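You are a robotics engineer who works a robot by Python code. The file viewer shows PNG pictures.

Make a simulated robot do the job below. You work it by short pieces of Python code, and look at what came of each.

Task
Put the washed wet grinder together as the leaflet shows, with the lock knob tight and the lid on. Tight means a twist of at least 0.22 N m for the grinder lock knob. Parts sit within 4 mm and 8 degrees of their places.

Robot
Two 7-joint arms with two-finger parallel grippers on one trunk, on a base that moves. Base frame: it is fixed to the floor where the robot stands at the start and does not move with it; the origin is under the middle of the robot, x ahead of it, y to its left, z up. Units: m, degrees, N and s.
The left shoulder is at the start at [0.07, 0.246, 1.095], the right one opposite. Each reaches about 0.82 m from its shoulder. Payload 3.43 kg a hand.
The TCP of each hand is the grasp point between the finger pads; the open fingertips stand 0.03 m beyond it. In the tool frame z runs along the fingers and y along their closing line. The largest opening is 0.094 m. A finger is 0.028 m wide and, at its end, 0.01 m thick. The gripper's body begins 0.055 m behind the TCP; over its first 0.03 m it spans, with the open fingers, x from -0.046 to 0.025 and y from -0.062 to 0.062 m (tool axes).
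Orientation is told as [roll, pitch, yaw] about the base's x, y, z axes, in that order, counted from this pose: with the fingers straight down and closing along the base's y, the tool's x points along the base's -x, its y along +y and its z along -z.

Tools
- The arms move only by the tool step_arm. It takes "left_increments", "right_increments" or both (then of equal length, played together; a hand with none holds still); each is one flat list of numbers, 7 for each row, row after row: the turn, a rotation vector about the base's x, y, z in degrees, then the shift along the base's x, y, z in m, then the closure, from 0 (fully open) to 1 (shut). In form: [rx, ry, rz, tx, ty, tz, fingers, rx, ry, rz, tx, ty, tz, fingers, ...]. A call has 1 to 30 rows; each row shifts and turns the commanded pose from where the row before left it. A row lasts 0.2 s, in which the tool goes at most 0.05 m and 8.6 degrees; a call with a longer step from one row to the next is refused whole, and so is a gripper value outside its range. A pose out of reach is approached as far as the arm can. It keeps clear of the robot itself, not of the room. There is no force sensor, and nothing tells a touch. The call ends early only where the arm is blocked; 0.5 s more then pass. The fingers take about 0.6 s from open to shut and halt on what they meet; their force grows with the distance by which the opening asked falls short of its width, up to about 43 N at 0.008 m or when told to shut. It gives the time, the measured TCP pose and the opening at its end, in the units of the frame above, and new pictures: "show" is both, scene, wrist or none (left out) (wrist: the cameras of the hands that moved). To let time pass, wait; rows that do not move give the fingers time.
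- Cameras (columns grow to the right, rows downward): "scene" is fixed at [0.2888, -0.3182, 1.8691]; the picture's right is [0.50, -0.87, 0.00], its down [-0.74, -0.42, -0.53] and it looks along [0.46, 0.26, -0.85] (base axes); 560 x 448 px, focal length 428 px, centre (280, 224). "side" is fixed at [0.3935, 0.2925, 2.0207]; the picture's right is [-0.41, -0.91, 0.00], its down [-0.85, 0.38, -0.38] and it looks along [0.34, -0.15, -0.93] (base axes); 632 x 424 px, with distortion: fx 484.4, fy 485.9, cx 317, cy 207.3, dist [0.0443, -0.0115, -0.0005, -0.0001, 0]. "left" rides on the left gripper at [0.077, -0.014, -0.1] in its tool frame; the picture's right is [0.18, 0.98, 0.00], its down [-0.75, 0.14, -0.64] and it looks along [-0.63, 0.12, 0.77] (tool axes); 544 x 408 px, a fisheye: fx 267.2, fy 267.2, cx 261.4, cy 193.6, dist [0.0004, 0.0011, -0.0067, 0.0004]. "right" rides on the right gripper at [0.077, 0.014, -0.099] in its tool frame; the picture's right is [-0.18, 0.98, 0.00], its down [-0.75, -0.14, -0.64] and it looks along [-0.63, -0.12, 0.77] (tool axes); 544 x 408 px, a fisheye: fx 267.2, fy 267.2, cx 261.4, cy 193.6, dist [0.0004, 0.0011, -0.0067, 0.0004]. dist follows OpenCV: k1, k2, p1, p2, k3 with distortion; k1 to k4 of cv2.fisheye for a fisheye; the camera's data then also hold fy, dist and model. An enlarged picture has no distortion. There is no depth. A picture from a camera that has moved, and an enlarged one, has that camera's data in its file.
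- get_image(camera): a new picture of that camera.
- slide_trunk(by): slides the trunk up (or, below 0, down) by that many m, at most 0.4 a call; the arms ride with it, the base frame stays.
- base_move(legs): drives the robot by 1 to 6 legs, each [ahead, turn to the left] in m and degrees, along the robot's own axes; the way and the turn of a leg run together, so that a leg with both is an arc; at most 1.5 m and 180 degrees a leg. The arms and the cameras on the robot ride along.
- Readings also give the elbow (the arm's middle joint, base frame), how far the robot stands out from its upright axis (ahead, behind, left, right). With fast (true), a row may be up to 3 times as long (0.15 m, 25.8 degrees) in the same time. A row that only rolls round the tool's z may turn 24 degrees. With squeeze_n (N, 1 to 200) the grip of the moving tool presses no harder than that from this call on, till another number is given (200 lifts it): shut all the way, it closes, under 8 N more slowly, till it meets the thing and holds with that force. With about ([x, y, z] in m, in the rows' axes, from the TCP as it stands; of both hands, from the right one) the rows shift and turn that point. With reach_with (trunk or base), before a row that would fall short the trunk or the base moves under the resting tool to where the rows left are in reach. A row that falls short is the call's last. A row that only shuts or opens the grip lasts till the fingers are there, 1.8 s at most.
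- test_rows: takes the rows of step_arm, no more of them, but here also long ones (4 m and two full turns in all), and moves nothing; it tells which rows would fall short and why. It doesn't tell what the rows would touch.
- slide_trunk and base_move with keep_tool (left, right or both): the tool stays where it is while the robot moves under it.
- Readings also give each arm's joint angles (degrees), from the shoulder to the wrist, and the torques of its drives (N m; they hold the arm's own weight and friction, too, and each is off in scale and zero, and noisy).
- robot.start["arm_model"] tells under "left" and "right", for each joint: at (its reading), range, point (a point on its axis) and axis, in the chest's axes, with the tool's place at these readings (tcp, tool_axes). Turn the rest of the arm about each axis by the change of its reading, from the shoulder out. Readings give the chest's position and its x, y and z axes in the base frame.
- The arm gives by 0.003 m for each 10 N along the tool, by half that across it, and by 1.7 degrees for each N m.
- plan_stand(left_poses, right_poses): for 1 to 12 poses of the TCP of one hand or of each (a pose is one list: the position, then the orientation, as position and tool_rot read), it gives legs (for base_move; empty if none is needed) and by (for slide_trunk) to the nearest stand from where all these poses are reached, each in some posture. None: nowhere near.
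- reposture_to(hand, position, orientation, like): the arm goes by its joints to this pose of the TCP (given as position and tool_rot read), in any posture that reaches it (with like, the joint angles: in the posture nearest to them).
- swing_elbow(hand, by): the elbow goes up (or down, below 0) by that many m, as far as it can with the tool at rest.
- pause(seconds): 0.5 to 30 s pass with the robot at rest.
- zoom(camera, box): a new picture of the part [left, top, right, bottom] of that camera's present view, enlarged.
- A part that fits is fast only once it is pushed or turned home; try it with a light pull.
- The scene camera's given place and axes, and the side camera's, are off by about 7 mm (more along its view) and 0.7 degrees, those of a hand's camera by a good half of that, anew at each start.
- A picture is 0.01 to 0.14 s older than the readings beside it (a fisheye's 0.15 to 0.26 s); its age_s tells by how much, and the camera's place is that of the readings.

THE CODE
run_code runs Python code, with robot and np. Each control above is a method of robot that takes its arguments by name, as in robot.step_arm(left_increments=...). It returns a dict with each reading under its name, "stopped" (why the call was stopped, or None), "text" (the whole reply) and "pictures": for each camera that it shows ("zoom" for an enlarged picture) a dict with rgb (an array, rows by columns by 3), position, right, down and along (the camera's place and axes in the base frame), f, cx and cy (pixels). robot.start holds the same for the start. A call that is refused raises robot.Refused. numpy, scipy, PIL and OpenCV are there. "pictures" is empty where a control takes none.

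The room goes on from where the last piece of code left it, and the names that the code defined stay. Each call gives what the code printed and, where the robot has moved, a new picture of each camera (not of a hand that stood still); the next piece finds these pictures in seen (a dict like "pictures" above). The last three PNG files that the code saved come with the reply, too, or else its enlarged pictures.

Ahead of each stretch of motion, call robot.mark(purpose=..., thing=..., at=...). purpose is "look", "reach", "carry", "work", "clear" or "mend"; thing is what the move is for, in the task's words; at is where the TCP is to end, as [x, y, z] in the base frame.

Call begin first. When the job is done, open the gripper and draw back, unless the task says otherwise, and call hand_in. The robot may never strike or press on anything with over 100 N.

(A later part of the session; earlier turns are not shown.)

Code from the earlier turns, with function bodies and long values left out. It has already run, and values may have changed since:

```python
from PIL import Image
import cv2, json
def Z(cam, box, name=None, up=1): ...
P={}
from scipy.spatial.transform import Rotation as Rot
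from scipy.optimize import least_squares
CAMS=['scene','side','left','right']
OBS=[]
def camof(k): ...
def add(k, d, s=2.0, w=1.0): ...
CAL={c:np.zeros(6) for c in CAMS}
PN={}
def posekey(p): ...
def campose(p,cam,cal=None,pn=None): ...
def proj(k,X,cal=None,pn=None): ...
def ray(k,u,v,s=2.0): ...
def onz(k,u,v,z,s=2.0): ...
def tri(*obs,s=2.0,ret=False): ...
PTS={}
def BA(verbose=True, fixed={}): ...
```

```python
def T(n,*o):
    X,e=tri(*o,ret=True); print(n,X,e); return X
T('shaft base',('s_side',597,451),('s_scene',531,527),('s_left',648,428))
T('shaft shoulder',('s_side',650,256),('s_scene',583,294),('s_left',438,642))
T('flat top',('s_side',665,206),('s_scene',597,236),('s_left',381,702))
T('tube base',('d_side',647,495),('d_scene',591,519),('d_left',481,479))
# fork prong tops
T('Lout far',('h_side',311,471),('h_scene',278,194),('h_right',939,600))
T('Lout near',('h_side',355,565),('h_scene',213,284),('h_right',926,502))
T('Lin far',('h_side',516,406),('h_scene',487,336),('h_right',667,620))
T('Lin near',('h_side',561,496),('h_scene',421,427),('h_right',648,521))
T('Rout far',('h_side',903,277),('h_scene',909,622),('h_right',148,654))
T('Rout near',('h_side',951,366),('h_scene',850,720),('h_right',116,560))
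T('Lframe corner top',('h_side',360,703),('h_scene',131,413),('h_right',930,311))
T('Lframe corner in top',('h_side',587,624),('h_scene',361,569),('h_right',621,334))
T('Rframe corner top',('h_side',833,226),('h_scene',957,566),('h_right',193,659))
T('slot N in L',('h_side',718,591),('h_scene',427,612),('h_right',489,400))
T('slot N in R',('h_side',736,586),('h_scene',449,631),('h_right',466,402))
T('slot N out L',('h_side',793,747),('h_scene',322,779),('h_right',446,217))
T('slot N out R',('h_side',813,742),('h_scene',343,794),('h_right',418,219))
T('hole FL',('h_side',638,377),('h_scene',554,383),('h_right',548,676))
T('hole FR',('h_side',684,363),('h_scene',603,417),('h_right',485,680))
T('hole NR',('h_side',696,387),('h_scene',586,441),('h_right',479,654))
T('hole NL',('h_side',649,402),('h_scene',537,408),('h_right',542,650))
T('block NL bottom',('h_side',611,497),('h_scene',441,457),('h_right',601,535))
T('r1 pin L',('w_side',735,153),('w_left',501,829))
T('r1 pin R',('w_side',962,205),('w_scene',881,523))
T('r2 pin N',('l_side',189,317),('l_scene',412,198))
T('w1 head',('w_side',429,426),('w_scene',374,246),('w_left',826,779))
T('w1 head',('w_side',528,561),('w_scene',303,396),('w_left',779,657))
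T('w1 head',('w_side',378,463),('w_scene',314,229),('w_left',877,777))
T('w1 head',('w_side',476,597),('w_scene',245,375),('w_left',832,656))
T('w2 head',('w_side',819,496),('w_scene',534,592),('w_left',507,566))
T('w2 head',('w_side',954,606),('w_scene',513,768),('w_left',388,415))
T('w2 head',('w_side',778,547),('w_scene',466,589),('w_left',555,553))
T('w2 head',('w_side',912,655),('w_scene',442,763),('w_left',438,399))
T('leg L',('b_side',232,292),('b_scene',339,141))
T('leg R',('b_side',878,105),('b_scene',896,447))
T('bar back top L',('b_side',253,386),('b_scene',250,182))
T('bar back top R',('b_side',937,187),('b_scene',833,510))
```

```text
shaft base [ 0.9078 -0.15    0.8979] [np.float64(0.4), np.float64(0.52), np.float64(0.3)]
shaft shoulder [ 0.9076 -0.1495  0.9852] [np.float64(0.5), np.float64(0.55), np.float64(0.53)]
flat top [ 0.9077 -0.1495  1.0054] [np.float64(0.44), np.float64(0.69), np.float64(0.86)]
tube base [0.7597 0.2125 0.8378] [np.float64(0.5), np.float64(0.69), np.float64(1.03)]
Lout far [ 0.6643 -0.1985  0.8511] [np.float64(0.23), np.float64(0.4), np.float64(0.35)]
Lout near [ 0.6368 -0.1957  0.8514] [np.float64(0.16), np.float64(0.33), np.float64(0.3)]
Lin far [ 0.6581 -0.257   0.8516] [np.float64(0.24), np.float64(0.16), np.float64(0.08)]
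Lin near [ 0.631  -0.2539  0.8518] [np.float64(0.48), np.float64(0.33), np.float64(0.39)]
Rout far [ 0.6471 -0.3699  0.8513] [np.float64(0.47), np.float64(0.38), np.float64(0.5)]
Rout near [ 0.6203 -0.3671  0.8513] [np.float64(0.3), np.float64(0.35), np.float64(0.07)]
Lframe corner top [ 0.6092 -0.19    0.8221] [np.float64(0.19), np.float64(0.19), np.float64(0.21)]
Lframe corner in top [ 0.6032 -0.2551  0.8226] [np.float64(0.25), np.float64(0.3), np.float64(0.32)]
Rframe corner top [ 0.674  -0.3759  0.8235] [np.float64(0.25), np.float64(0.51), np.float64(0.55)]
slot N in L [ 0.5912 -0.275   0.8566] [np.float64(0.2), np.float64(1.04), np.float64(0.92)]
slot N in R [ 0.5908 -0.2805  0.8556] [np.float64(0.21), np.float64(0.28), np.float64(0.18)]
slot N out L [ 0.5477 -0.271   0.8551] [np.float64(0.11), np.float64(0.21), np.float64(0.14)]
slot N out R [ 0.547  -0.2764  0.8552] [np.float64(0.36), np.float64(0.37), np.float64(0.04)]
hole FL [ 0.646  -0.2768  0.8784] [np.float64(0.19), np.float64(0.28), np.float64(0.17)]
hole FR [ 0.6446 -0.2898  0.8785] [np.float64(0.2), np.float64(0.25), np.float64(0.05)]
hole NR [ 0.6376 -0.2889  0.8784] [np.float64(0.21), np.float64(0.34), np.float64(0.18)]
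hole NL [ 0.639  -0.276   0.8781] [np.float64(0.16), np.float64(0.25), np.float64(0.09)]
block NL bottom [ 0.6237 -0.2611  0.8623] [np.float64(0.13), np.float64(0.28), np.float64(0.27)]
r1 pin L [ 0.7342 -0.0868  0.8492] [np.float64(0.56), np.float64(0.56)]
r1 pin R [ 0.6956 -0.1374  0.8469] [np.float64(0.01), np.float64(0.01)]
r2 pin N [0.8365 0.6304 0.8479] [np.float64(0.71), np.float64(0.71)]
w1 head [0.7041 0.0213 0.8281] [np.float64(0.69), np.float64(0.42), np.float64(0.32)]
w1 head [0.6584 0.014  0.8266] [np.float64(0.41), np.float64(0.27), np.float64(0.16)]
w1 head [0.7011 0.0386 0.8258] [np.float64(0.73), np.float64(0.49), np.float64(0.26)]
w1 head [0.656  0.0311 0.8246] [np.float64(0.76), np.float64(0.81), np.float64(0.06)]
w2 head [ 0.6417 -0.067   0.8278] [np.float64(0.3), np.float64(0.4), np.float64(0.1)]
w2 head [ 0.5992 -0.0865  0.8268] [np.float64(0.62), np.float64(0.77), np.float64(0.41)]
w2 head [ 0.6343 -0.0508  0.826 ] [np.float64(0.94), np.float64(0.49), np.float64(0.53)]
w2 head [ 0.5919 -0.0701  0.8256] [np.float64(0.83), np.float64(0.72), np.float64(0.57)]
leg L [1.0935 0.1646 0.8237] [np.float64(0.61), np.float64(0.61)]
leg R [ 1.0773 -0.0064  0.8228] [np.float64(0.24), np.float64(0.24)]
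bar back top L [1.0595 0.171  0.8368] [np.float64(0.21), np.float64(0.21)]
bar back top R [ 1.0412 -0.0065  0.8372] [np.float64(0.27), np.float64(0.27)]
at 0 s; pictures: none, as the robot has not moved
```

```python
def circ(c,r,n=(0,0,1),N=180):
    n=np.array(n,float);n/=np.linalg.norm(n);a=np.cross(n,[1,0,0] if abs(n[0])<.9 else [0,1,0]);a/=np.linalg.norm(a);b=np.cross(n,a)
    t=np.linspace(0,2*np.pi,N,endpoint=False)
    return np.array(c)+r*(np.cos(t)[:,None]*a+np.sin(t)[:,None]*b)
def fitcirc(obs,x0,free='xyzr',n=(0,0,1),s=2.0,verbose=True):
    # obs: {pic: [(u,v),...]}; x0=[x,y,z,r]
    x0=np.array(x0,float); idx=['xyzr'.index(c) for c in free]; n=np.array(n,float)/np.linalg.norm(n)
    rays=[ray(k,u,v,s) for k,l in obs.items() for u,v in l]
    def res(y):
        x=x0.copy();x[idx]=y
        r=[]
        for t,d in rays:
            q=t+d*((x[:3]-t)@n)/(d@n); r.append(np.linalg.norm(q-x[:3])-x[3])
        return np.array(r)*1000
    so=least_squares(res,x0[idx],x_scale=1e-3); x=x0.copy();x[idx]=so.x
    if verbose: print('circle',x,'rms mm',np.round(np.sqrt(np.mean(so.fun**2)),2))
    return x
def draw(k,curves,name,up=2,pts=[],cols=None):
    im=cv2.resize(P[k]['rgb'],None,fx=up,fy=up,interpolation=cv2.INTER_CUBIC).copy()
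    cols=cols or [(0,255,0),(255,0,255),(0,200,255),(255,255,0),(255,80,80)]
    for i,c in enumerate(curves):
        uv=proj(k,np.array(c))*up-0.5
        cv2.polylines(im,[np.round(uv*16).astype(np.int32)],True,cols[i%len(cols)],1,cv2.LINE_AA,4)
    for X in pts:
        uv=proj(k,X)*up-0.5; cv2.drawMarker(im,tuple(int(round(a)) for a in uv),(255,0,0),cv2.MARKER_CROSS,14,1)
    Image.fromarray(im).save(name)
rim=fitcirc({'d_side':[(269,410),(640,59),(987,375),(620,740),(400,142),(880,150),(370,648),(880,640)],'d_scene':[(179,365),(570,53),(889,300),(500,626),(300,143),(790,125),(260,545),(800,510)],'d_left':[(345,377),(885,790),(700,497),(830,940)]},[.76,.21,.94,.107])
fitcirc({'d_side':[(326,500),(640,195),(965,450),(420,290),(850,260)],'d_scene':[(268,528),(600,265),(867,378),(400,330)],'d_left':[(530,768),(825,640),(280,705)]},[.76,.21,.84,.105])
fitcirc({'d_scene':[(590,832),(917,550),(350,745),(800,752)],'d_left':[(430,72),(884,440),(700,143)]},[.76,.21,.81,.107])
fitcirc({'s_side':[(298,450),(580,198),(894,470),(610,719),(400,255),(790,275)],'s_scene':[(205,510),(510,261),(857,560),(550,811)],'s_left':[(404,345),(760,548),(540,276)]},[.9,-.15,.9,.07])
fitcirc({'l_side':[(470,480),(840,114),(1139,420),(780,782),(600,205),(1040,660)],'l_scene':[(600,370),(520,822),(400,418)],'l_left':[(58,600),(580,196),(957,490),(440,911)]},[.72,.46,.82,.11])
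fitcirc({'l_side':[(731,420),(785,366),(840,420)],'l_scene':[(491,545),(540,500),(585,541)]},[.72,.46,.85,.02])
fitcirc({'d_side':[(601,437),(636,404),(671,437),(636,470)],'d_scene':[(527,418),(599,414),(562,445),(562,390)]},[.76,.21,.9,.011])
fitcirc({'d_side':[(612,437),(636,414),(661,437),(636,461)],'d_scene':[(538,417),(586,414),(562,435),(562,396)]},[.76,.21,.9,.007])
P['all_side']=Z('side',[310,40,530,215],'a.png',2)
P['all_scene']=Z('scene',[265,165,465,325],'b.png',2)
```

```text
circle [0.7591 0.2124 0.9496 0.1096] rms mm 0.59
circle [0.7595 0.2123 0.8409 0.1065] rms mm 0.46
circle [0.7616 0.2141 0.8111 0.1068] rms mm 0.76
circle [ 0.908  -0.1498  0.8963  0.0704] rms mm 0.46
circle [0.7204 0.4589 0.8256 0.112 ] rms mm 1.66
circle [0.722  0.459  0.8529 0.0181] rms mm 0.65
circle [0.7604 0.2128 0.8976 0.0111] rms mm 0.26
circle [0.76   0.2128 0.899  0.0077] rms mm 0.1
at 0 s; pictures: a.png, b.png
```

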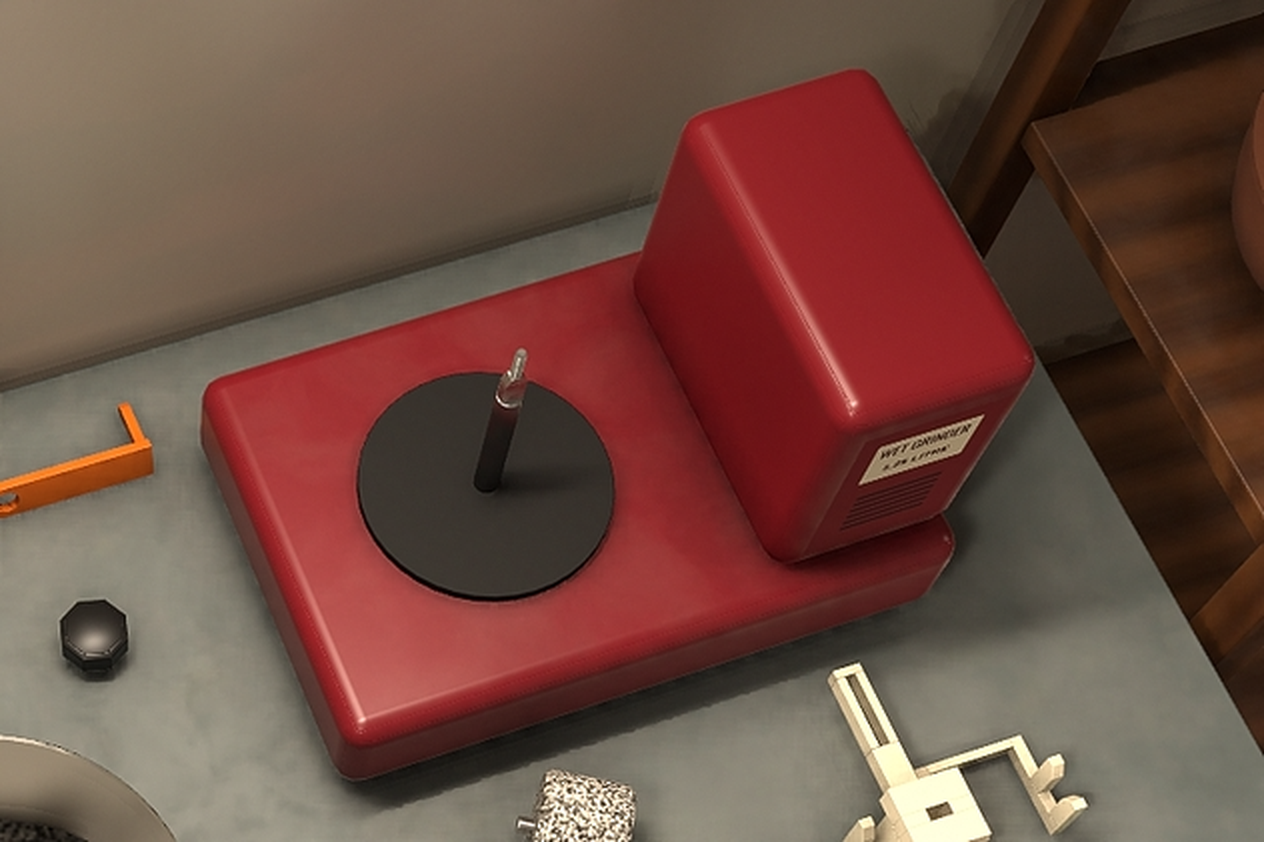

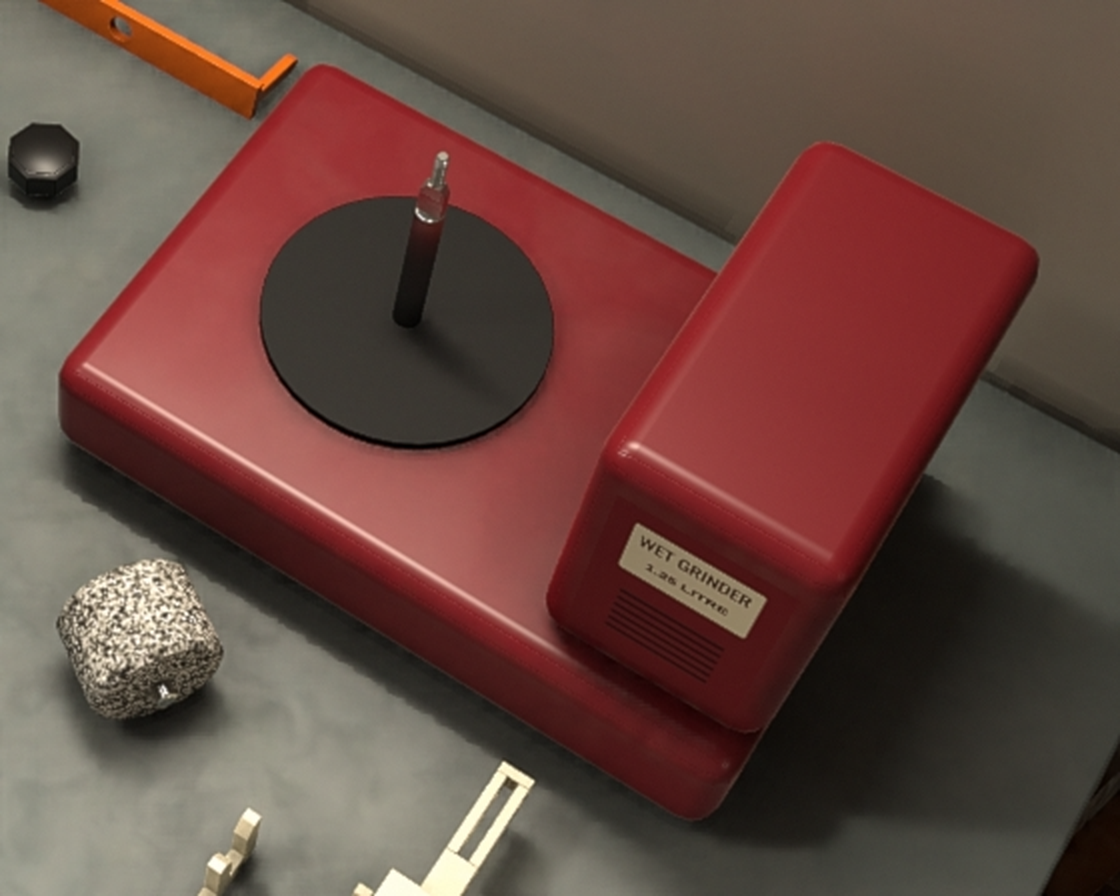

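```python
T('label TL',('all_side',877,449),('all_scene',636,523))
T('label TR',('all_side',984,416),('all_scene',767,600))
T('motor NL',('all_side',848,408),('all_scene',626,452))
T('motor NR',('all_side',1022,352),('all_scene',835,565))
T('motor FL',('all_side',697,120),('all_scene',822,150))
T('motor FR',('all_side',860,76),('all_scene',1028,252))
T('base NL',('all_side',360,722),('all_scene',85,367))
T('base FL',('all_side',218,386),('all_scene',322,72))
for n,o in dict(e1=('all_side',240,600+0),).items(): pass
zt=0.814
print('base front edge',onz('all_side',400,768,0.83),onz('all_side',900,607,0.83),onz('all_scene',100,465,.83),onz('all_scene',650,795,.83))
print('wall line',onz('all_side',0,391,zt),onz('all_side',640,207,zt),onz('all_scene',300,5,zt),onz('all_scene',1120,455,zt))
print('front edge',onz('w_side',950,838,zt),onz('w_side',1264,738,zt),onz('l_side',830,838,zt),onz('l_side',1185,716,zt), onz('h_side',900,838,zt),onz('h_side',1264,715,zt))
print('left edge',onz('l_side',0,200,zt),onz('l_side',112,838,zt))
print('right edge',onz('all_side',1045,365,zt),onz('all_side',1264,755,zt))
P['f_side']=Z('side',[40,90,290,270],'a.png',2)
P['f_scene']=Z('scene',[110,20,280,200],'b.png',2)
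```

```text
label TL [ 0.7943 -0.2929  1.0074] [np.float64(0.2), np.float64(0.2)]
label TR [ 0.7884 -0.3514  1.0082] [np.float64(0.21), np.float64(0.21)]
motor NL [ 0.8097 -0.2779  1.0307] [np.float64(1.1), np.float64(1.1)]
motor NR [ 0.7988 -0.3677  1.0392] [np.float64(0.85), np.float64(0.85)]
motor FL [ 0.9879 -0.2921  1.0363] [np.float64(1.62), np.float64(1.62)]
motor FR [ 0.9804 -0.3855  1.0349] [np.float64(0.23), np.float64(0.23)]
base NL [ 0.8128 -0.0265  0.8812] [np.float64(0.08), np.float64(0.08)]
base FL [ 1.0296 -0.0441  0.8854] [np.float64(1.2), np.float64(1.2)]
base front edge [ 0.7973 -0.0486  0.83  ] [ 0.7691 -0.353   0.83  ] [ 0.7949 -0.046   0.83  ] [ 0.7728 -0.3482  0.83  ]
wall line [1.1215 0.0549 0.814 ] [ 1.0801 -0.3599  0.814 ] [1.1186 0.0089 0.814 ] [ 1.0679 -0.4828  0.814 ]
front edge [ 0.5444 -0.0576  0.814 ] [ 0.5335 -0.149   0.814 ] [0.5969 0.4963 0.814 ] [0.5852 0.3769 0.814 ] [ 0.5202 -0.3028  0.814 ] [ 0.5094 -0.4088  0.814 ]
left edge [0.9172 0.6887 0.814 ] [0.6931 0.7093 0.814 ]
right edge [ 0.8786 -0.5269  0.814 ] [ 0.6098 -0.4995  0.814 ]
at 0 s; pictures: a.png, b.png
```

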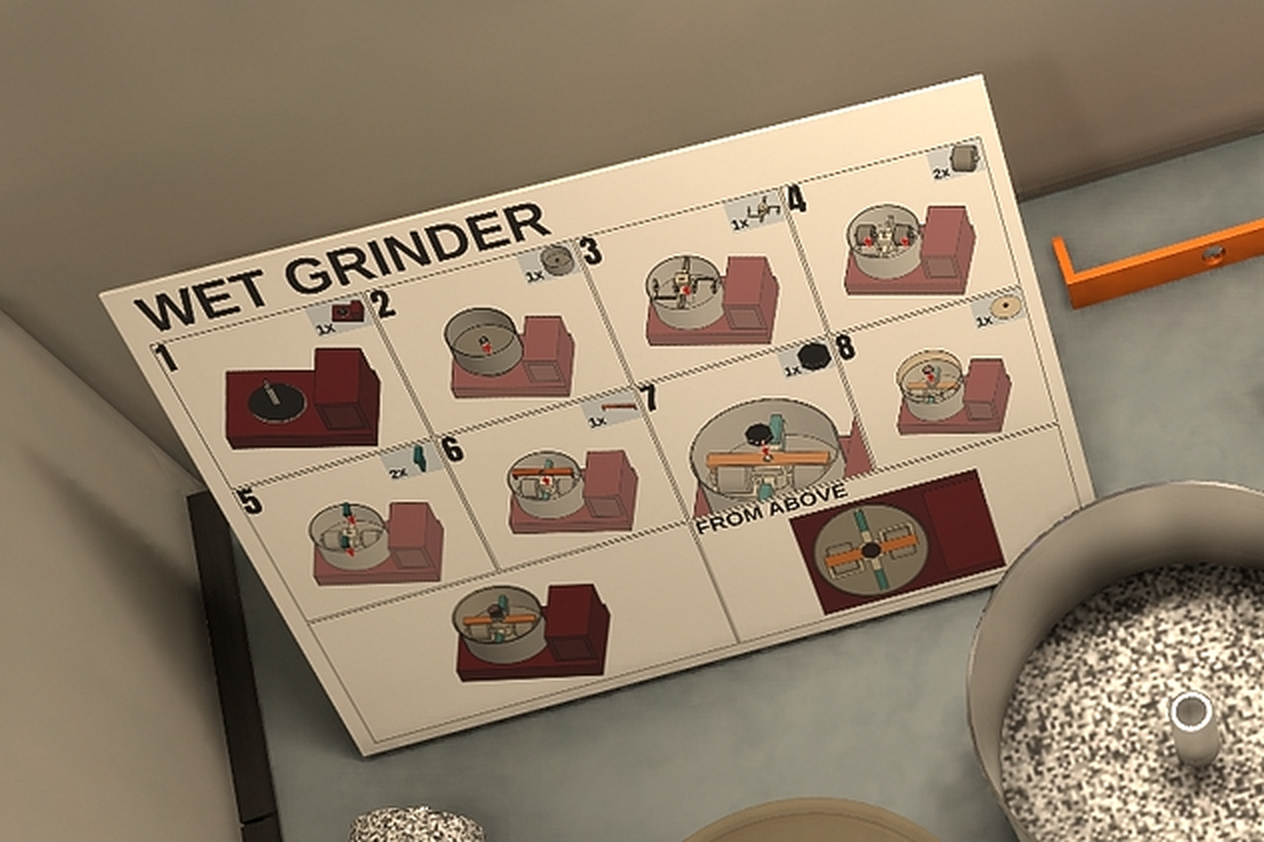

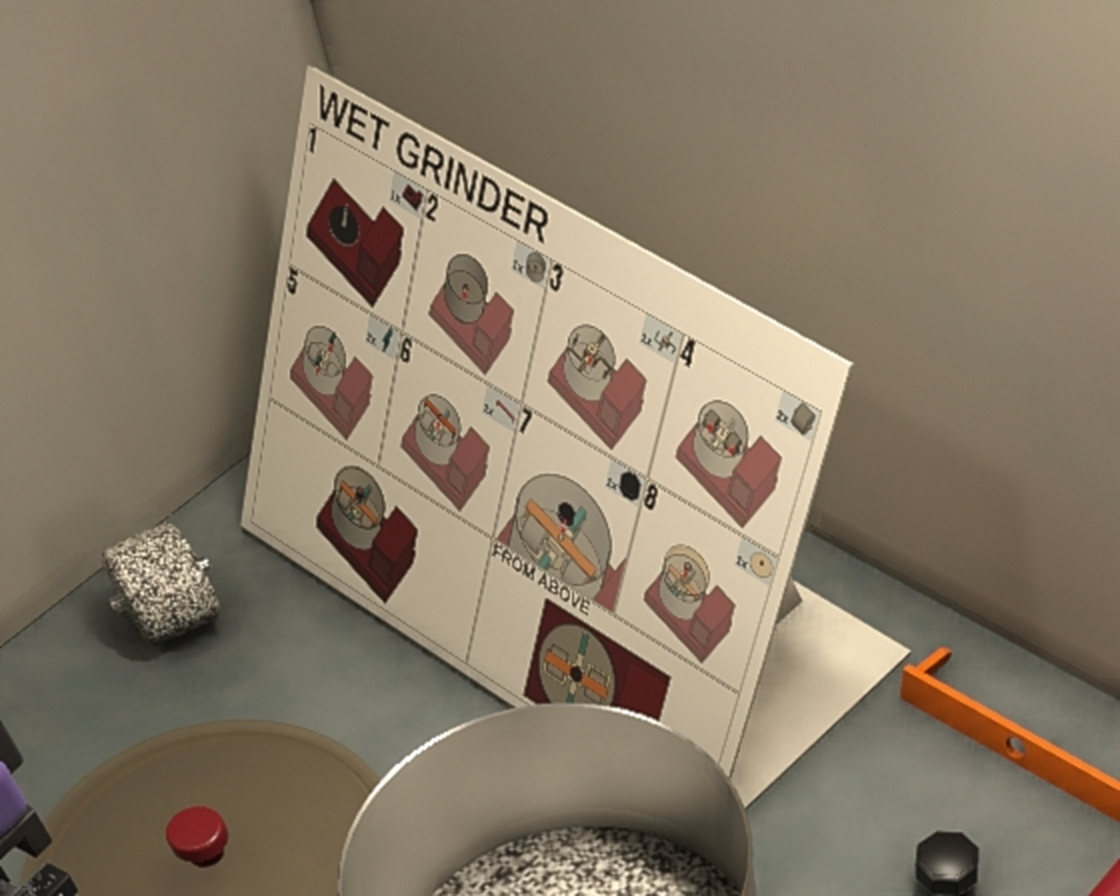

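```python
add('f_side',dict(lfTL=(99,293),lfTR=(982,76),lfBL=(363,755)),w=.8)
add('f_scene',dict(lfTL=(308,68),lfTR=(850,365),lfBL=(241,524)),w=.8)
add('l_right',dict(lfBL=(499,784)),w=.6)
add('all_side',dict(labTL=(877,449),labTR=(984,416)),w=.8);add('all_scene',dict(labTL=(636,523),labTR=(767,600)),w=.8)
add('h_side',dict(pLoF=(311,471),pLoN=(355,565),pRoF=(903,277),pRoN=(951,366)))
add('h_scene',dict(pLoF=(278,194),pLoN=(213,284),pRoF=(909,622),pRoN=(850,720)))
add('h_right',dict(pLoF=(939,600),pLoN=(926,502),pRoF=(148,654),pRoN=(116,560)))
BA(verbose=['tip','tube','lfTL','lfTR','lfBL','hFL','pLoF'])
print('left wall floor', onz('f_side',188,495,0.0), onz('f_side',241,820,0), onz('f_side',206,493,0),onz('f_side',250,815,0))
print(onz('f_side',225,545,.814),onz('f_side',278,838,.814))
T('corner', ('f_side',0,312),('f_scene',312,0))
t1,d1=ray('f_side',0,312); t2,d2=ray('f_side',190,487); n1=np.cross(d1,d2)
t3,d3=ray('f_scene',310,0); t4,d4=ray('f_scene',327,70); n2=np.cross(d3,d4)
print(np.linalg.solve([n1[:2],n2[:2]],[n1[:2]@t1[:2],n2[:2]@t3[:2]]), n1/np.linalg.norm(n1), n2/np.linalg.norm(n2))
print(onz('f_scene',908,652,.814),onz('f_scene',750,803,.814))
```

```text
scene [2.1745 2.6068 2.8919] [ 0.4648  0.1845 -0.4894]  sd [2.7 2.7 3.8] [0.17 0.18 0.17]
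side [-4.974  -0.2541 -5.6166] [0.0005 0.2701 0.2497]  sd [3.5 2.9 4.3] [0.17 0.18 0.17]
left [-1.4073  0.6933 -3.2584] [ 0.2962 -0.1158 -0.1087]  sd [2.2 2.1 2.3] [0.24 0.23 0.18]
right [ 1.0978 -1.2844  2.3553] [0.0144 0.1076 0.0974]  sd [2.  2.1 2.1] [0.2  0.18 0.18]
hFL [ 0.6633 -0.2639  0.8791] [3.2 3.1 3.9] max err 0.3 []
lfBL [0.9476 0.6305 0.8236] [5.4 4.8 5.6] max err 0.2 []
lfTL [1.0989 0.6119 1.0815] [6.1 4.6 4.6] max err 0.7 []
lfTR [1.0418 0.1924 1.0814] [5.  2.9 3.8] max err 0.1 []
pLoF [ 0.6634 -0.1977  0.8527] [3.2 2.9 4. ] max err 0.7 []
tip [ 0.907  -0.1492  1.0255] [4.  2.9 3.3] max err 0.6 []
tube [0.759  0.2126 0.9   ] [3.6 2.6 3.8] max err 0.4 []
left wall floor [1.6527 0.9429 0.    ] [1.3125 0.9764 0.    ] [1.6476 0.9266 0.    ] [1.3137 0.9678 0.    ]
[1.1072 0.6719 0.814 ] [0.9251 0.6879 0.814 ]
corner [1.134  0.6556 1.0763] [np.float64(18.08), np.float64(18.08)]
[1.2155 0.6888] [-0.4296  0.9029  0.0173] [-0.7364  0.6758  0.0308]
[1.0849 0.1892 0.814 ] [0.9288 0.2093 0.814 ]
at 0 s; pictures: none, as the robot has not moved
```

```python
P['u_right']=Z('right',[170,0,400,130],'a.png',2)
P['u_scene']=Z('scene',[0,250,280,448],'b.png',2)
P['u_side']=Z('side',[300,230,632,424],'c.png',2)
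```

```text
at 0 s; pictures: a.png, b.png, c.png
```

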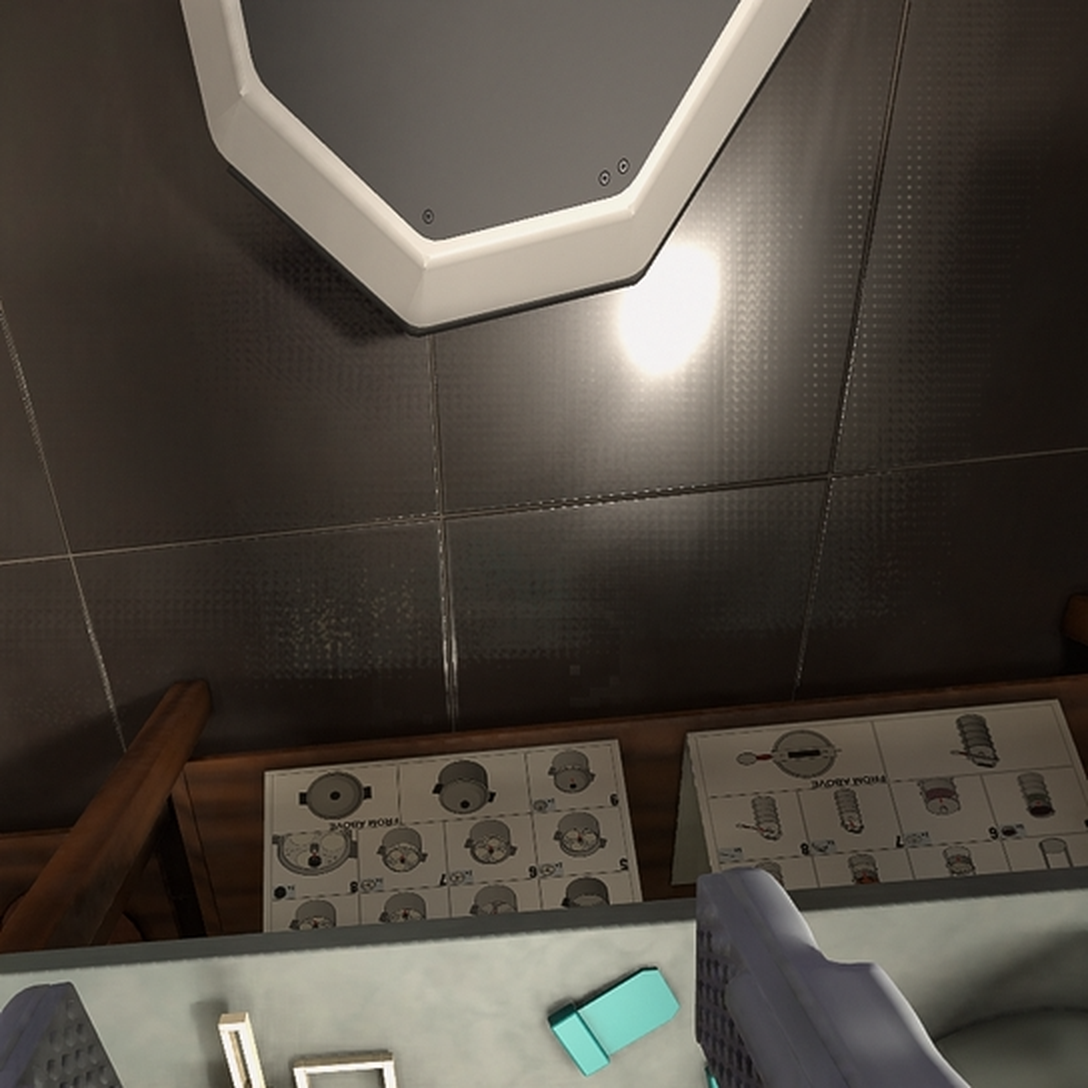

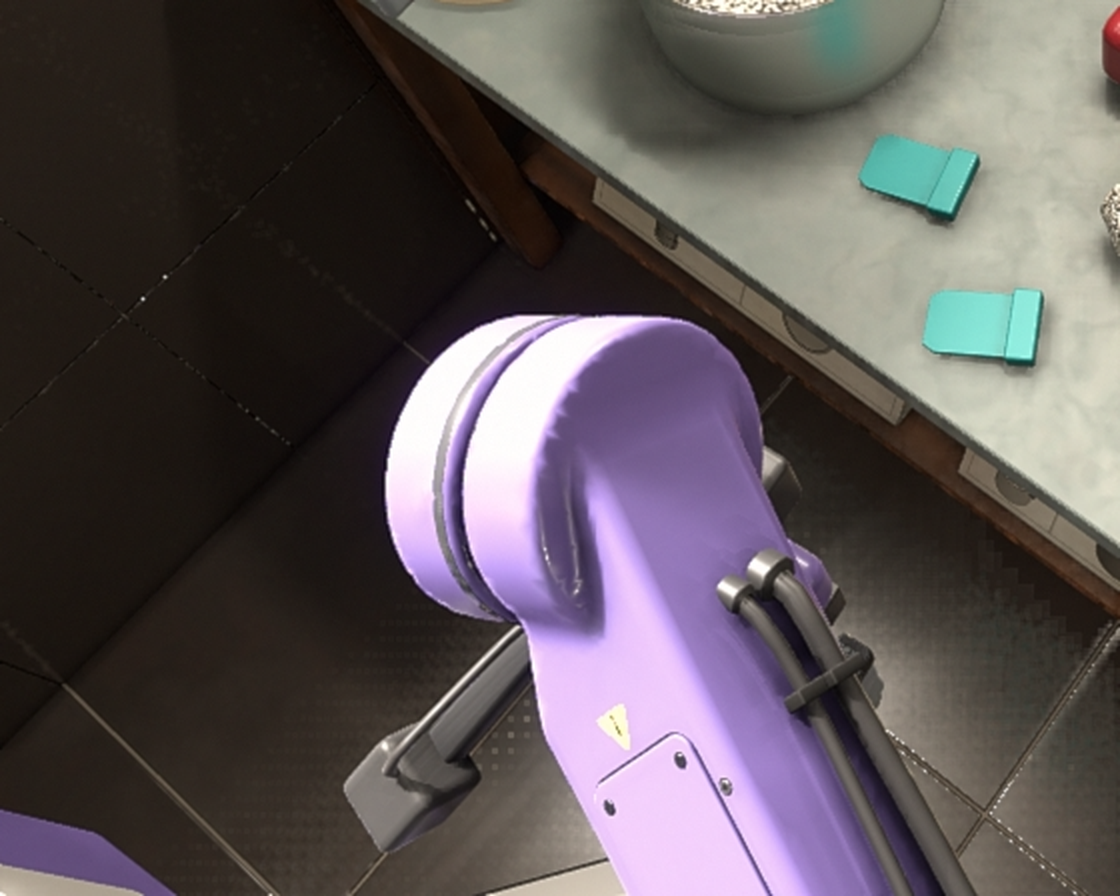

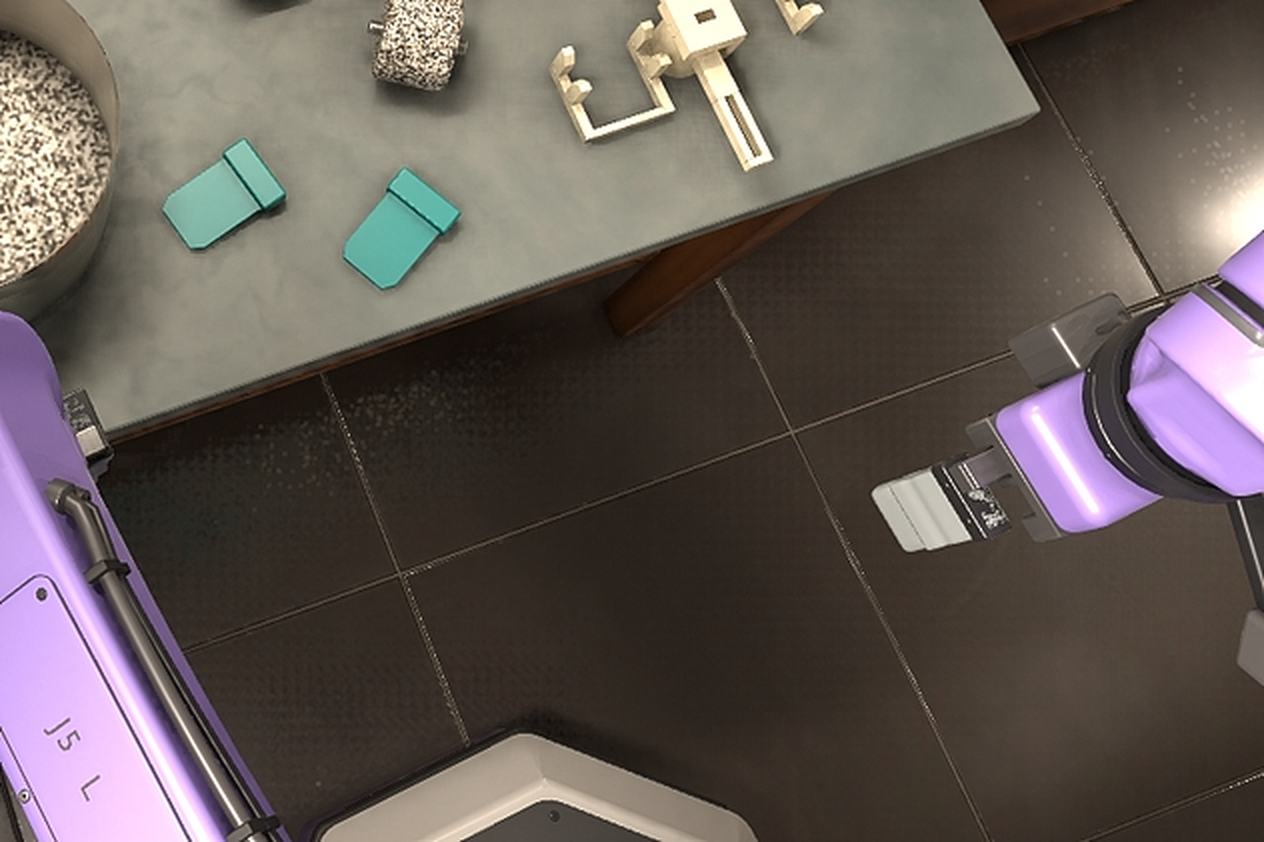

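```python
T('base front R bottom',('u_right',415,333),('u_side',527,730))
T('base front R top',('u_right',432,243),('u_side',550,798))
T('base side R',('u_right',215,147),('u_side',745,825))
print('base front L',onz('u_right',640,280,0.1),onz('u_right',640,280,0.15))
print('leg R foot',onz('u_right',205,682,0),onz('u_right',175,684,0),onz('u_side',622,336,0),onz('u_side',610,310,0))
print('leg L foot',onz('u_scene',540,266,0),onz('u_right',1075,597,0))
print('wall foot',onz('u_scene',60,685,0),onz('u_scene',497,245,0))
T('tile',('u_right',442,518),('u_side',793,431))
T('tile2',('u_right',829,475),('u_side',401,574))
T('leaf2 corner',('u_right',1058,700),('u_scene',593,200))
T('leaf2 corner',('u_right',688,732),('u_scene',897,424))
T('leaf1 corner',('u_right',618,740),('u_scene',960,470))
print(robot.plan_stand(right_poses=[[0.907,-0.149,1.0,0,0,0]]))
```

```text
base front R bottom [ 0.2512 -0.1043  0.2009] [np.float64(0.71), np.float64(0.71)]
base front R top [ 0.1995 -0.0807  0.266 ] [np.float64(1.23), np.float64(1.23)]
base side R [ 0.1004 -0.248   0.184 ] [np.float64(1.1), np.float64(1.1)]
base front L [0.2518 0.118  0.1   ] [0.252  0.1086 0.15  ]
leg R foot [ 0.5418 -0.4388  0.    ] [ 0.5367 -0.4785  0.    ] [ 0.5439 -0.4433  0.    ] [ 0.5743 -0.4461  0.    ]
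leg L foot [0.6533 0.6592 0.    ] [0.6494 0.6629 0.    ]
wall foot [0.0486 0.7785 0.    ] [0.6485 0.7202 0.    ]
tile [ 0.3429 -0.1219  0.9955] [np.float64(45.87), np.float64(45.87)]
tile2 [0.3757 0.0631 0.7963] [np.float64(36.88), np.float64(36.88)]
leaf2 corner [0.7092 0.5723 0.1683] [np.float64(0.38), np.float64(0.38)]
leaf2 corner [0.6761 0.1554 0.1374] [np.float64(0.42), np.float64(0.42)]
leaf1 corner [0.6652 0.0695 0.1513] [np.float64(0.31), np.float64(0.31)]
{'stopped': None, 'text': 'legs: [[0.3, 0.0], [0.0, 15.0]]\nby: 0.0', 'legs': [[0.3, 0.0], [0.0, 15.0]], 'by': 0.0, 'pictures': {}}
at 0 s; pictures: scene, side
```

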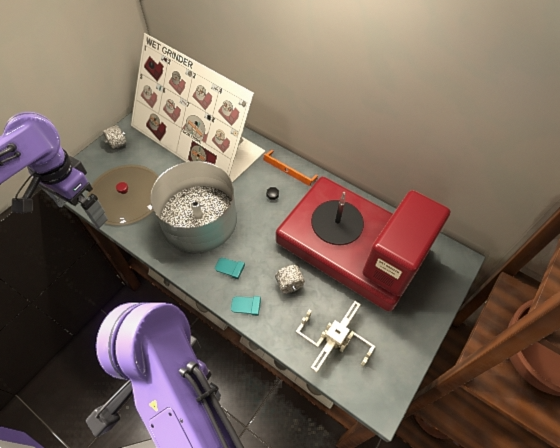

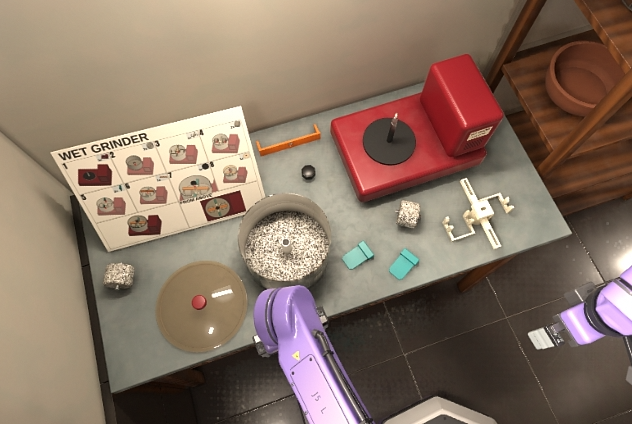

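```python
AM=robot.start['arm_model']
R0=np.diag([-1.,1,-1])
def rpy2R(r): return Rot.from_euler('xyz',r,degrees=True).as_matrix()@R0
def R2rpy(R): return Rot.from_matrix(R@R0.T).as_euler('xyz',degrees=True)
def rv(a): return Rot.from_rotvec(np.radians(np.array(a,float))).as_matrix()
def Rz(a): return rv([0,0,a])
def Rx(a): return rv([a,0,0])
def Ry(a): return rv([0,a,0])
def rod(a,t):
    K=np.array([[0,-a[2],a[1]],[a[2],0,-a[0]],[-a[1],a[0],0]]); return np.eye(3)+np.sin(t)*K+(1-np.cos(t))*K@K
AMn={h:dict(at=np.array(AM[h]['at']),pt=np.array(AM[h]['point']),ax=np.array(AM[h]['axis'])/np.linalg.norm(AM[h]['axis'],axis=1)[:,None],tcp=np.array(AM[h]['tcp']),R=np.array(AM[h]['tool_axes']).T,rg=np.array(AM[h]['range'])) for h in('left','right')}
def fk(h,q):
    m=AMn[h];R=np.eye(3);t=np.zeros(3);pts=[];axs=[]
    for i in range(7):
        pts.append(R@m['pt'][i]+t);axs.append(R@m['ax'][i])
        Ri=rod(m['ax'][i],np.radians(q[i]-m['at'][i])); t=t+R@(m['pt'][i]-Ri@m['pt'][i]); R=R@Ri
    return R@m['tcp']+t,R@m['R'],np.array(pts),np.array(axs)
def ik(h,p,R,q0,it=80,margin=3,pull=0.0):
    rg=AMn[h]['rg'];q=np.array(q0,float)
    for _ in range(it):
        t,Rt,pts,axs=fk(h,q)
        e=np.r_[p-t,0.2*Rot.from_matrix(R@Rt.T).as_rotvec()]
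        if np.linalg.norm(e)<1e-4: break
        J=np.vstack([np.cross(axs,t-pts).T,0.2*axs.T])
        W=np.ones(7)
        for _ in range(2):
            Jw=J*W
            dq=np.degrees(W*(Jw.T@np.linalg.solve(Jw@Jw.T+1e-4*np.eye(6),e)))
            W=np.where(((q+dq>rg[:,1]-margin)&(dq>0))|((q+dq<rg[:,0]+margin)&(dq<0)),0.02,W)
        dq*=min(1,15/np.abs(dq).max()); q=np.clip(q+dq,rg[:,0]+margin,rg[:,1]-margin)
    return q,np.linalg.norm(e)
print('shelf edge',onz('u_right',600,722,0.135),onz('u_right',230,758,0.135),onz('u_right',1000,683,0.135),onz('u_scene',900,455,0.12))
SH=np.array([0.907,-0.149]); TY=-5.5
U=Rz(TY)@[1,0,0]; V=Rz(TY)@[0,1,0]
def S(u,v,z): return np.r_[SH,0]+u*U+v*V+[0,0,z]
tasks={'drum pick':('left',[.759,.213,.9],0),'drum over':('left',S(0,0,1.13),0),'drum down':('left',S(0,0,.98),0),
 'holder pick':('right',[.642,-.283,.89],0),'holder over':('right',S(0,0,1.13),0),
 'r1 pick':('right',[.715,-.112,.865],0),'r1 over':('right',S(0,-.057,1.11),0),'r2 over':('left',S(0,.057,1.11),0),
 'r2 pick':('left',[.845,.565,.865],0),'far slot over':('right',S(.074,0,1.12),0),'far slot':('right',S(.074,0,1.01),0),'bar pick':('left',[1.0,.06,.845],0),'knob pick':('left',[.941,.073,.85],0),'lid':('left',[.722,.459,.87],0)}
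for bx,by,hd,zc in [(0.335,0,0,1.18),(0.335,-0.016,-5.5,1.18),(0.33,-0.05,-5.5,1.18),(0.32,-0.05,0,1.18),(0.32,-0.08,0,1.18)]:
    out=[]
    for n,(h,p,_) in tasks.items():
        sh=np.array([bx,by,zc])+Rz(hd)@[.07,.2463 if h=='left' else -.2463,0]
        out.append(f"{n} {np.linalg.norm(np.array(p)+[0,0,.19]-sh):.3f}")
    print(bx,by,hd,zc,' | '.join(out))
q=AMn['left']['at'].copy()
for e in(2,10,20,30,45,60,144):
    q[3]=e; t,_,pts,_=fk('left',q); print(e,np.linalg.norm(pts[5]-pts[1]))
```

```text
shelf edge [0.6453 0.0512 0.135 ] [ 0.6028 -0.4035  0.135 ] [0.6891 0.52   0.135 ] [0.6542 0.1388 0.12  ]
0.335 0 0 1.18 drum pick 0.367 | drum over 0.654 | drum down 0.639 | holder pick 0.260 | holder over 0.530 | r1 pick 0.360 | r1 over 0.512 | r2 over 0.622 | r2 pick 0.557 | far slot over 0.597 | far slot 0.583 | bar pick 0.640 | knob pick 0.580 | lid 0.400
0.335 -0.016 -5.5 1.18 drum pick 0.343 | drum over 0.622 | drum down 0.606 | holder pick 0.280 | holder over 0.557 | r1 pick 0.389 | r1 over 0.538 | r2 over 0.590 | r2 pick 0.554 | far slot over 0.624 | far slot 0.610 | bar pick 0.612 | knob pick 0.552 | lid 0.396
0.33 -0.05 -5.5 1.18 drum pick 0.348 | drum over 0.606 | drum down 0.590 | holder pick 0.285 | holder over 0.570 | r1 pick 0.408 | r1 over 0.548 | r2 over 0.577 | r2 pick 0.579 | far slot over 0.635 | far slot 0.622 | bar pick 0.608 | knob pick 0.549 | lid 0.421
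0.32 -0.05 0 1.18 drum pick 0.380 | drum over 0.637 | drum down 0.622 | holder pick 0.271 | holder over 0.556 | r1 pick 0.394 | r1 over 0.533 | r2 over 0.609 | r2 pick 0.599 | far slot over 0.621 | far slot 0.607 | bar pick 0.642 | knob pick 0.582 | lid 0.440
0.32 -0.08 0 1.18 drum pick 0.383 | drum over 0.622 | drum down 0.606 | holder pick 0.275 | holder over 0.564 | r1 pick 0.409 | r1 over 0.539 | r2 over 0.595 | r2 pick 0.618 | far slot over 0.628 | far slot 0.615 | bar pick 0.636 | knob pick 0.576 | lid 0.459
2 0.6249489982993918
10 0.626811380460975
20 0.6248673015771343
30 0.6181922290307127
45 0.5994318374301938
60 0.570477958844775
144 0.2528279324283902
at 0 s; pictures: none, as the robot has not moved
```

```python
P['k_side']=Z('side',[470,0,632,260],'a.png',2)
P['k_scene']=Z('scene',[380,190,560,448],'b.png',2)
P['k_right']=Z('right',[10,110,170,330],'c.png',2)
print(onz('u_right',490,0,0.266))
```

```text
[ 0.0786 -0.0164  0.266 ]
at 0 s; pictures: a.png, b.png, c.png
```

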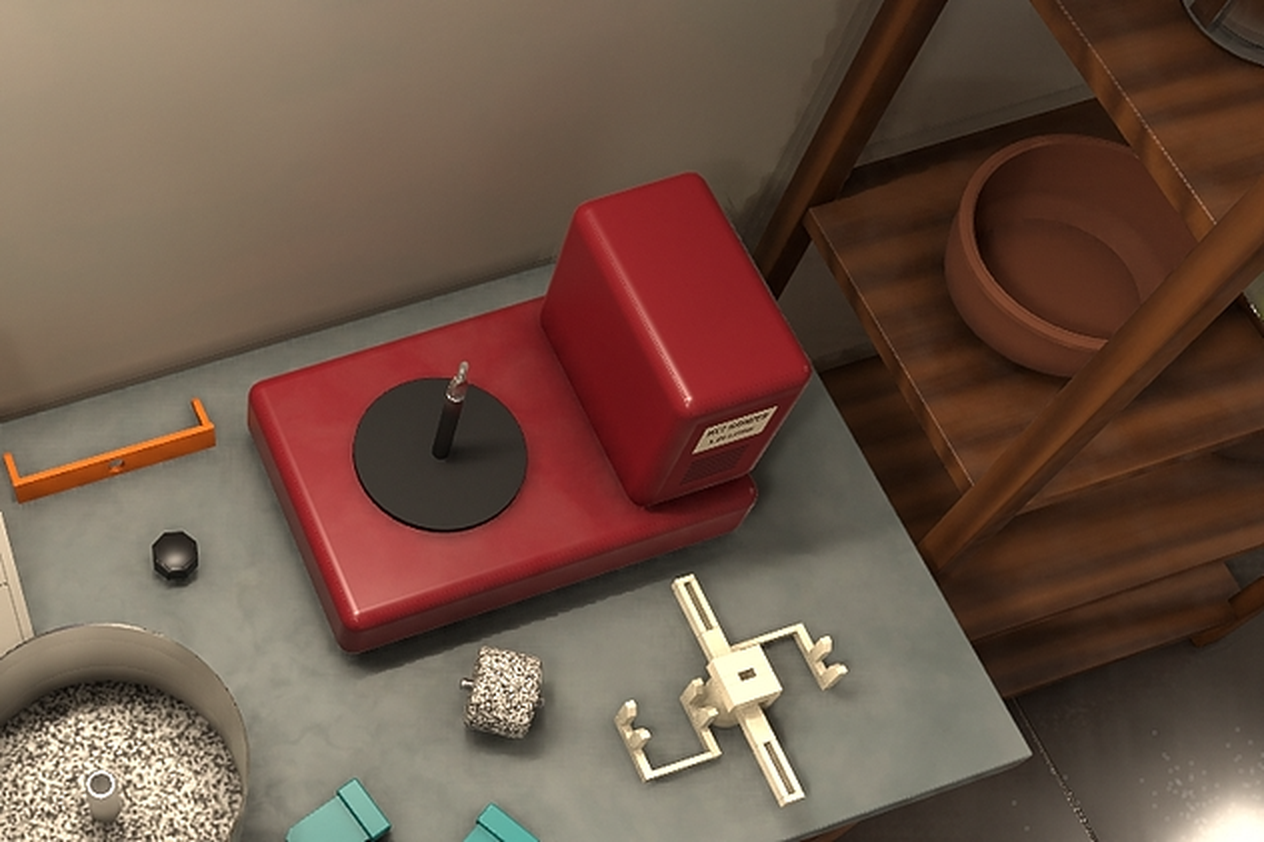

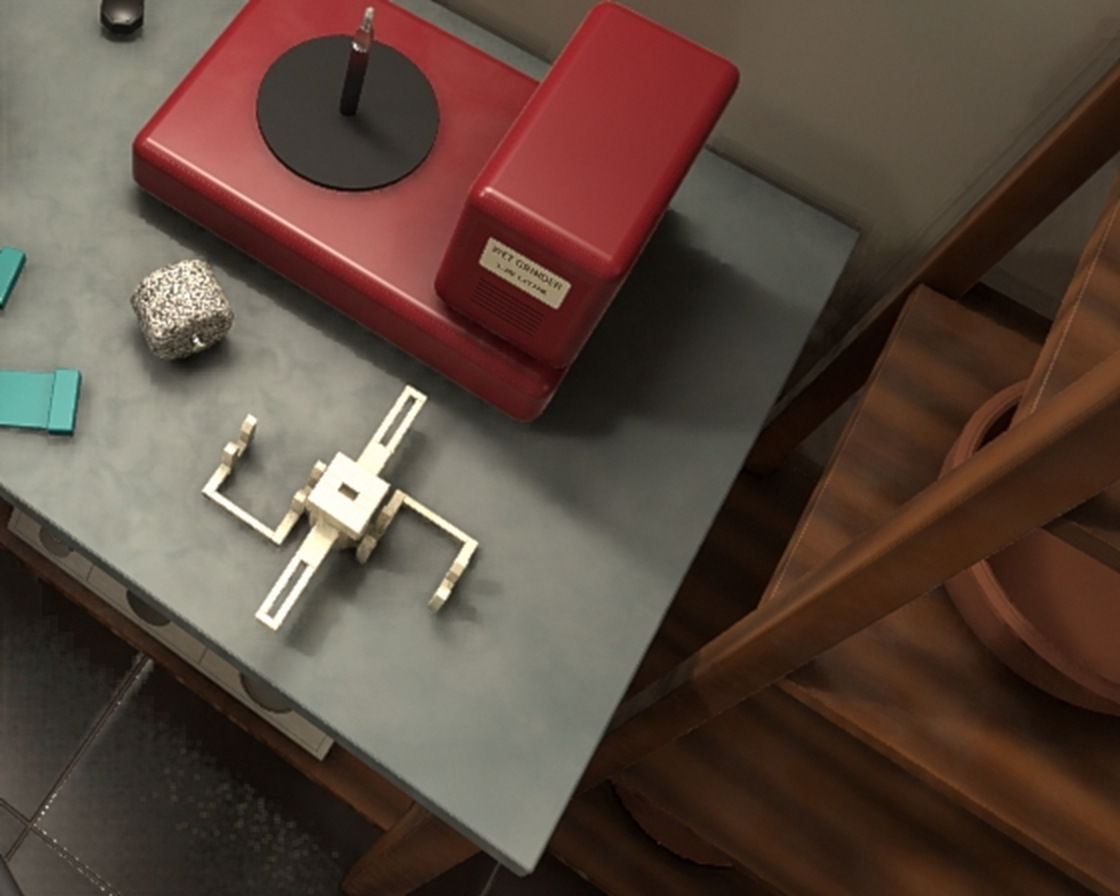

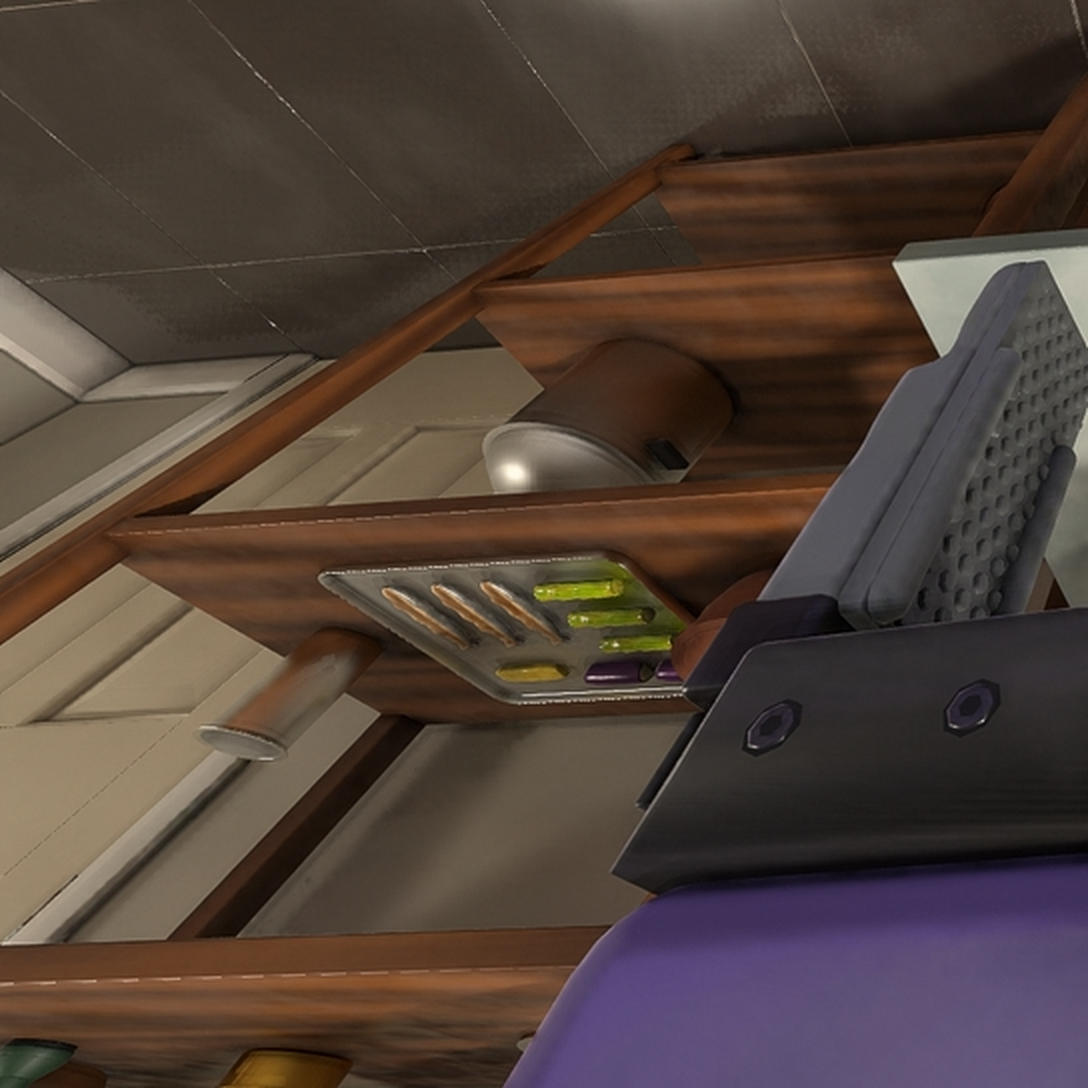

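```python
T('rack shelf FL',('k_side',806,210),('k_scene',918,286))
T('rack shelf NL',('k_side',962,497),('k_scene',757,610))
def vline(k,a,b):
    t,d1=ray(k,*a);_,d2=ray(k,*b);n=np.cross(d1,d2);n/=np.linalg.norm(n);return n,n@t
n1,c1=vline('k_side',(940,535),(1264,200));n2,c2=vline('k_scene',(640,720),(1120,380))
for z in(.8,1.3): print(np.linalg.solve([n1[:2],n2[:2]],[c1-n1[2]*z,c2-n2[2]*z]))
T('table NR',('k_side',1030,755),('k_scene',531,872),('k_right',893,261))
P['t_side']=Z('side',[378,105,412,135],'a.png',2)
P['t_scene']=Z('scene',[328,186,360,212],'b.png',2)
P['t_left']=Z('left',[28,236,58,270],'c.png',2)
```

```text
rack shelf FL [ 1.0114 -0.583   0.8533] [np.float64(1.47), np.float64(1.47)]
rack shelf NL [ 0.7159 -0.5529  0.8433] [np.float64(3.54), np.float64(3.54)]
[ 0.708  -0.5633]
[ 0.7013 -0.5547]
table NR [ 0.5011 -0.4883  0.8109] [np.float64(0.17), np.float64(0.65), np.float64(0.81)]
at 0 s; pictures: a.png, b.png, c.png
```

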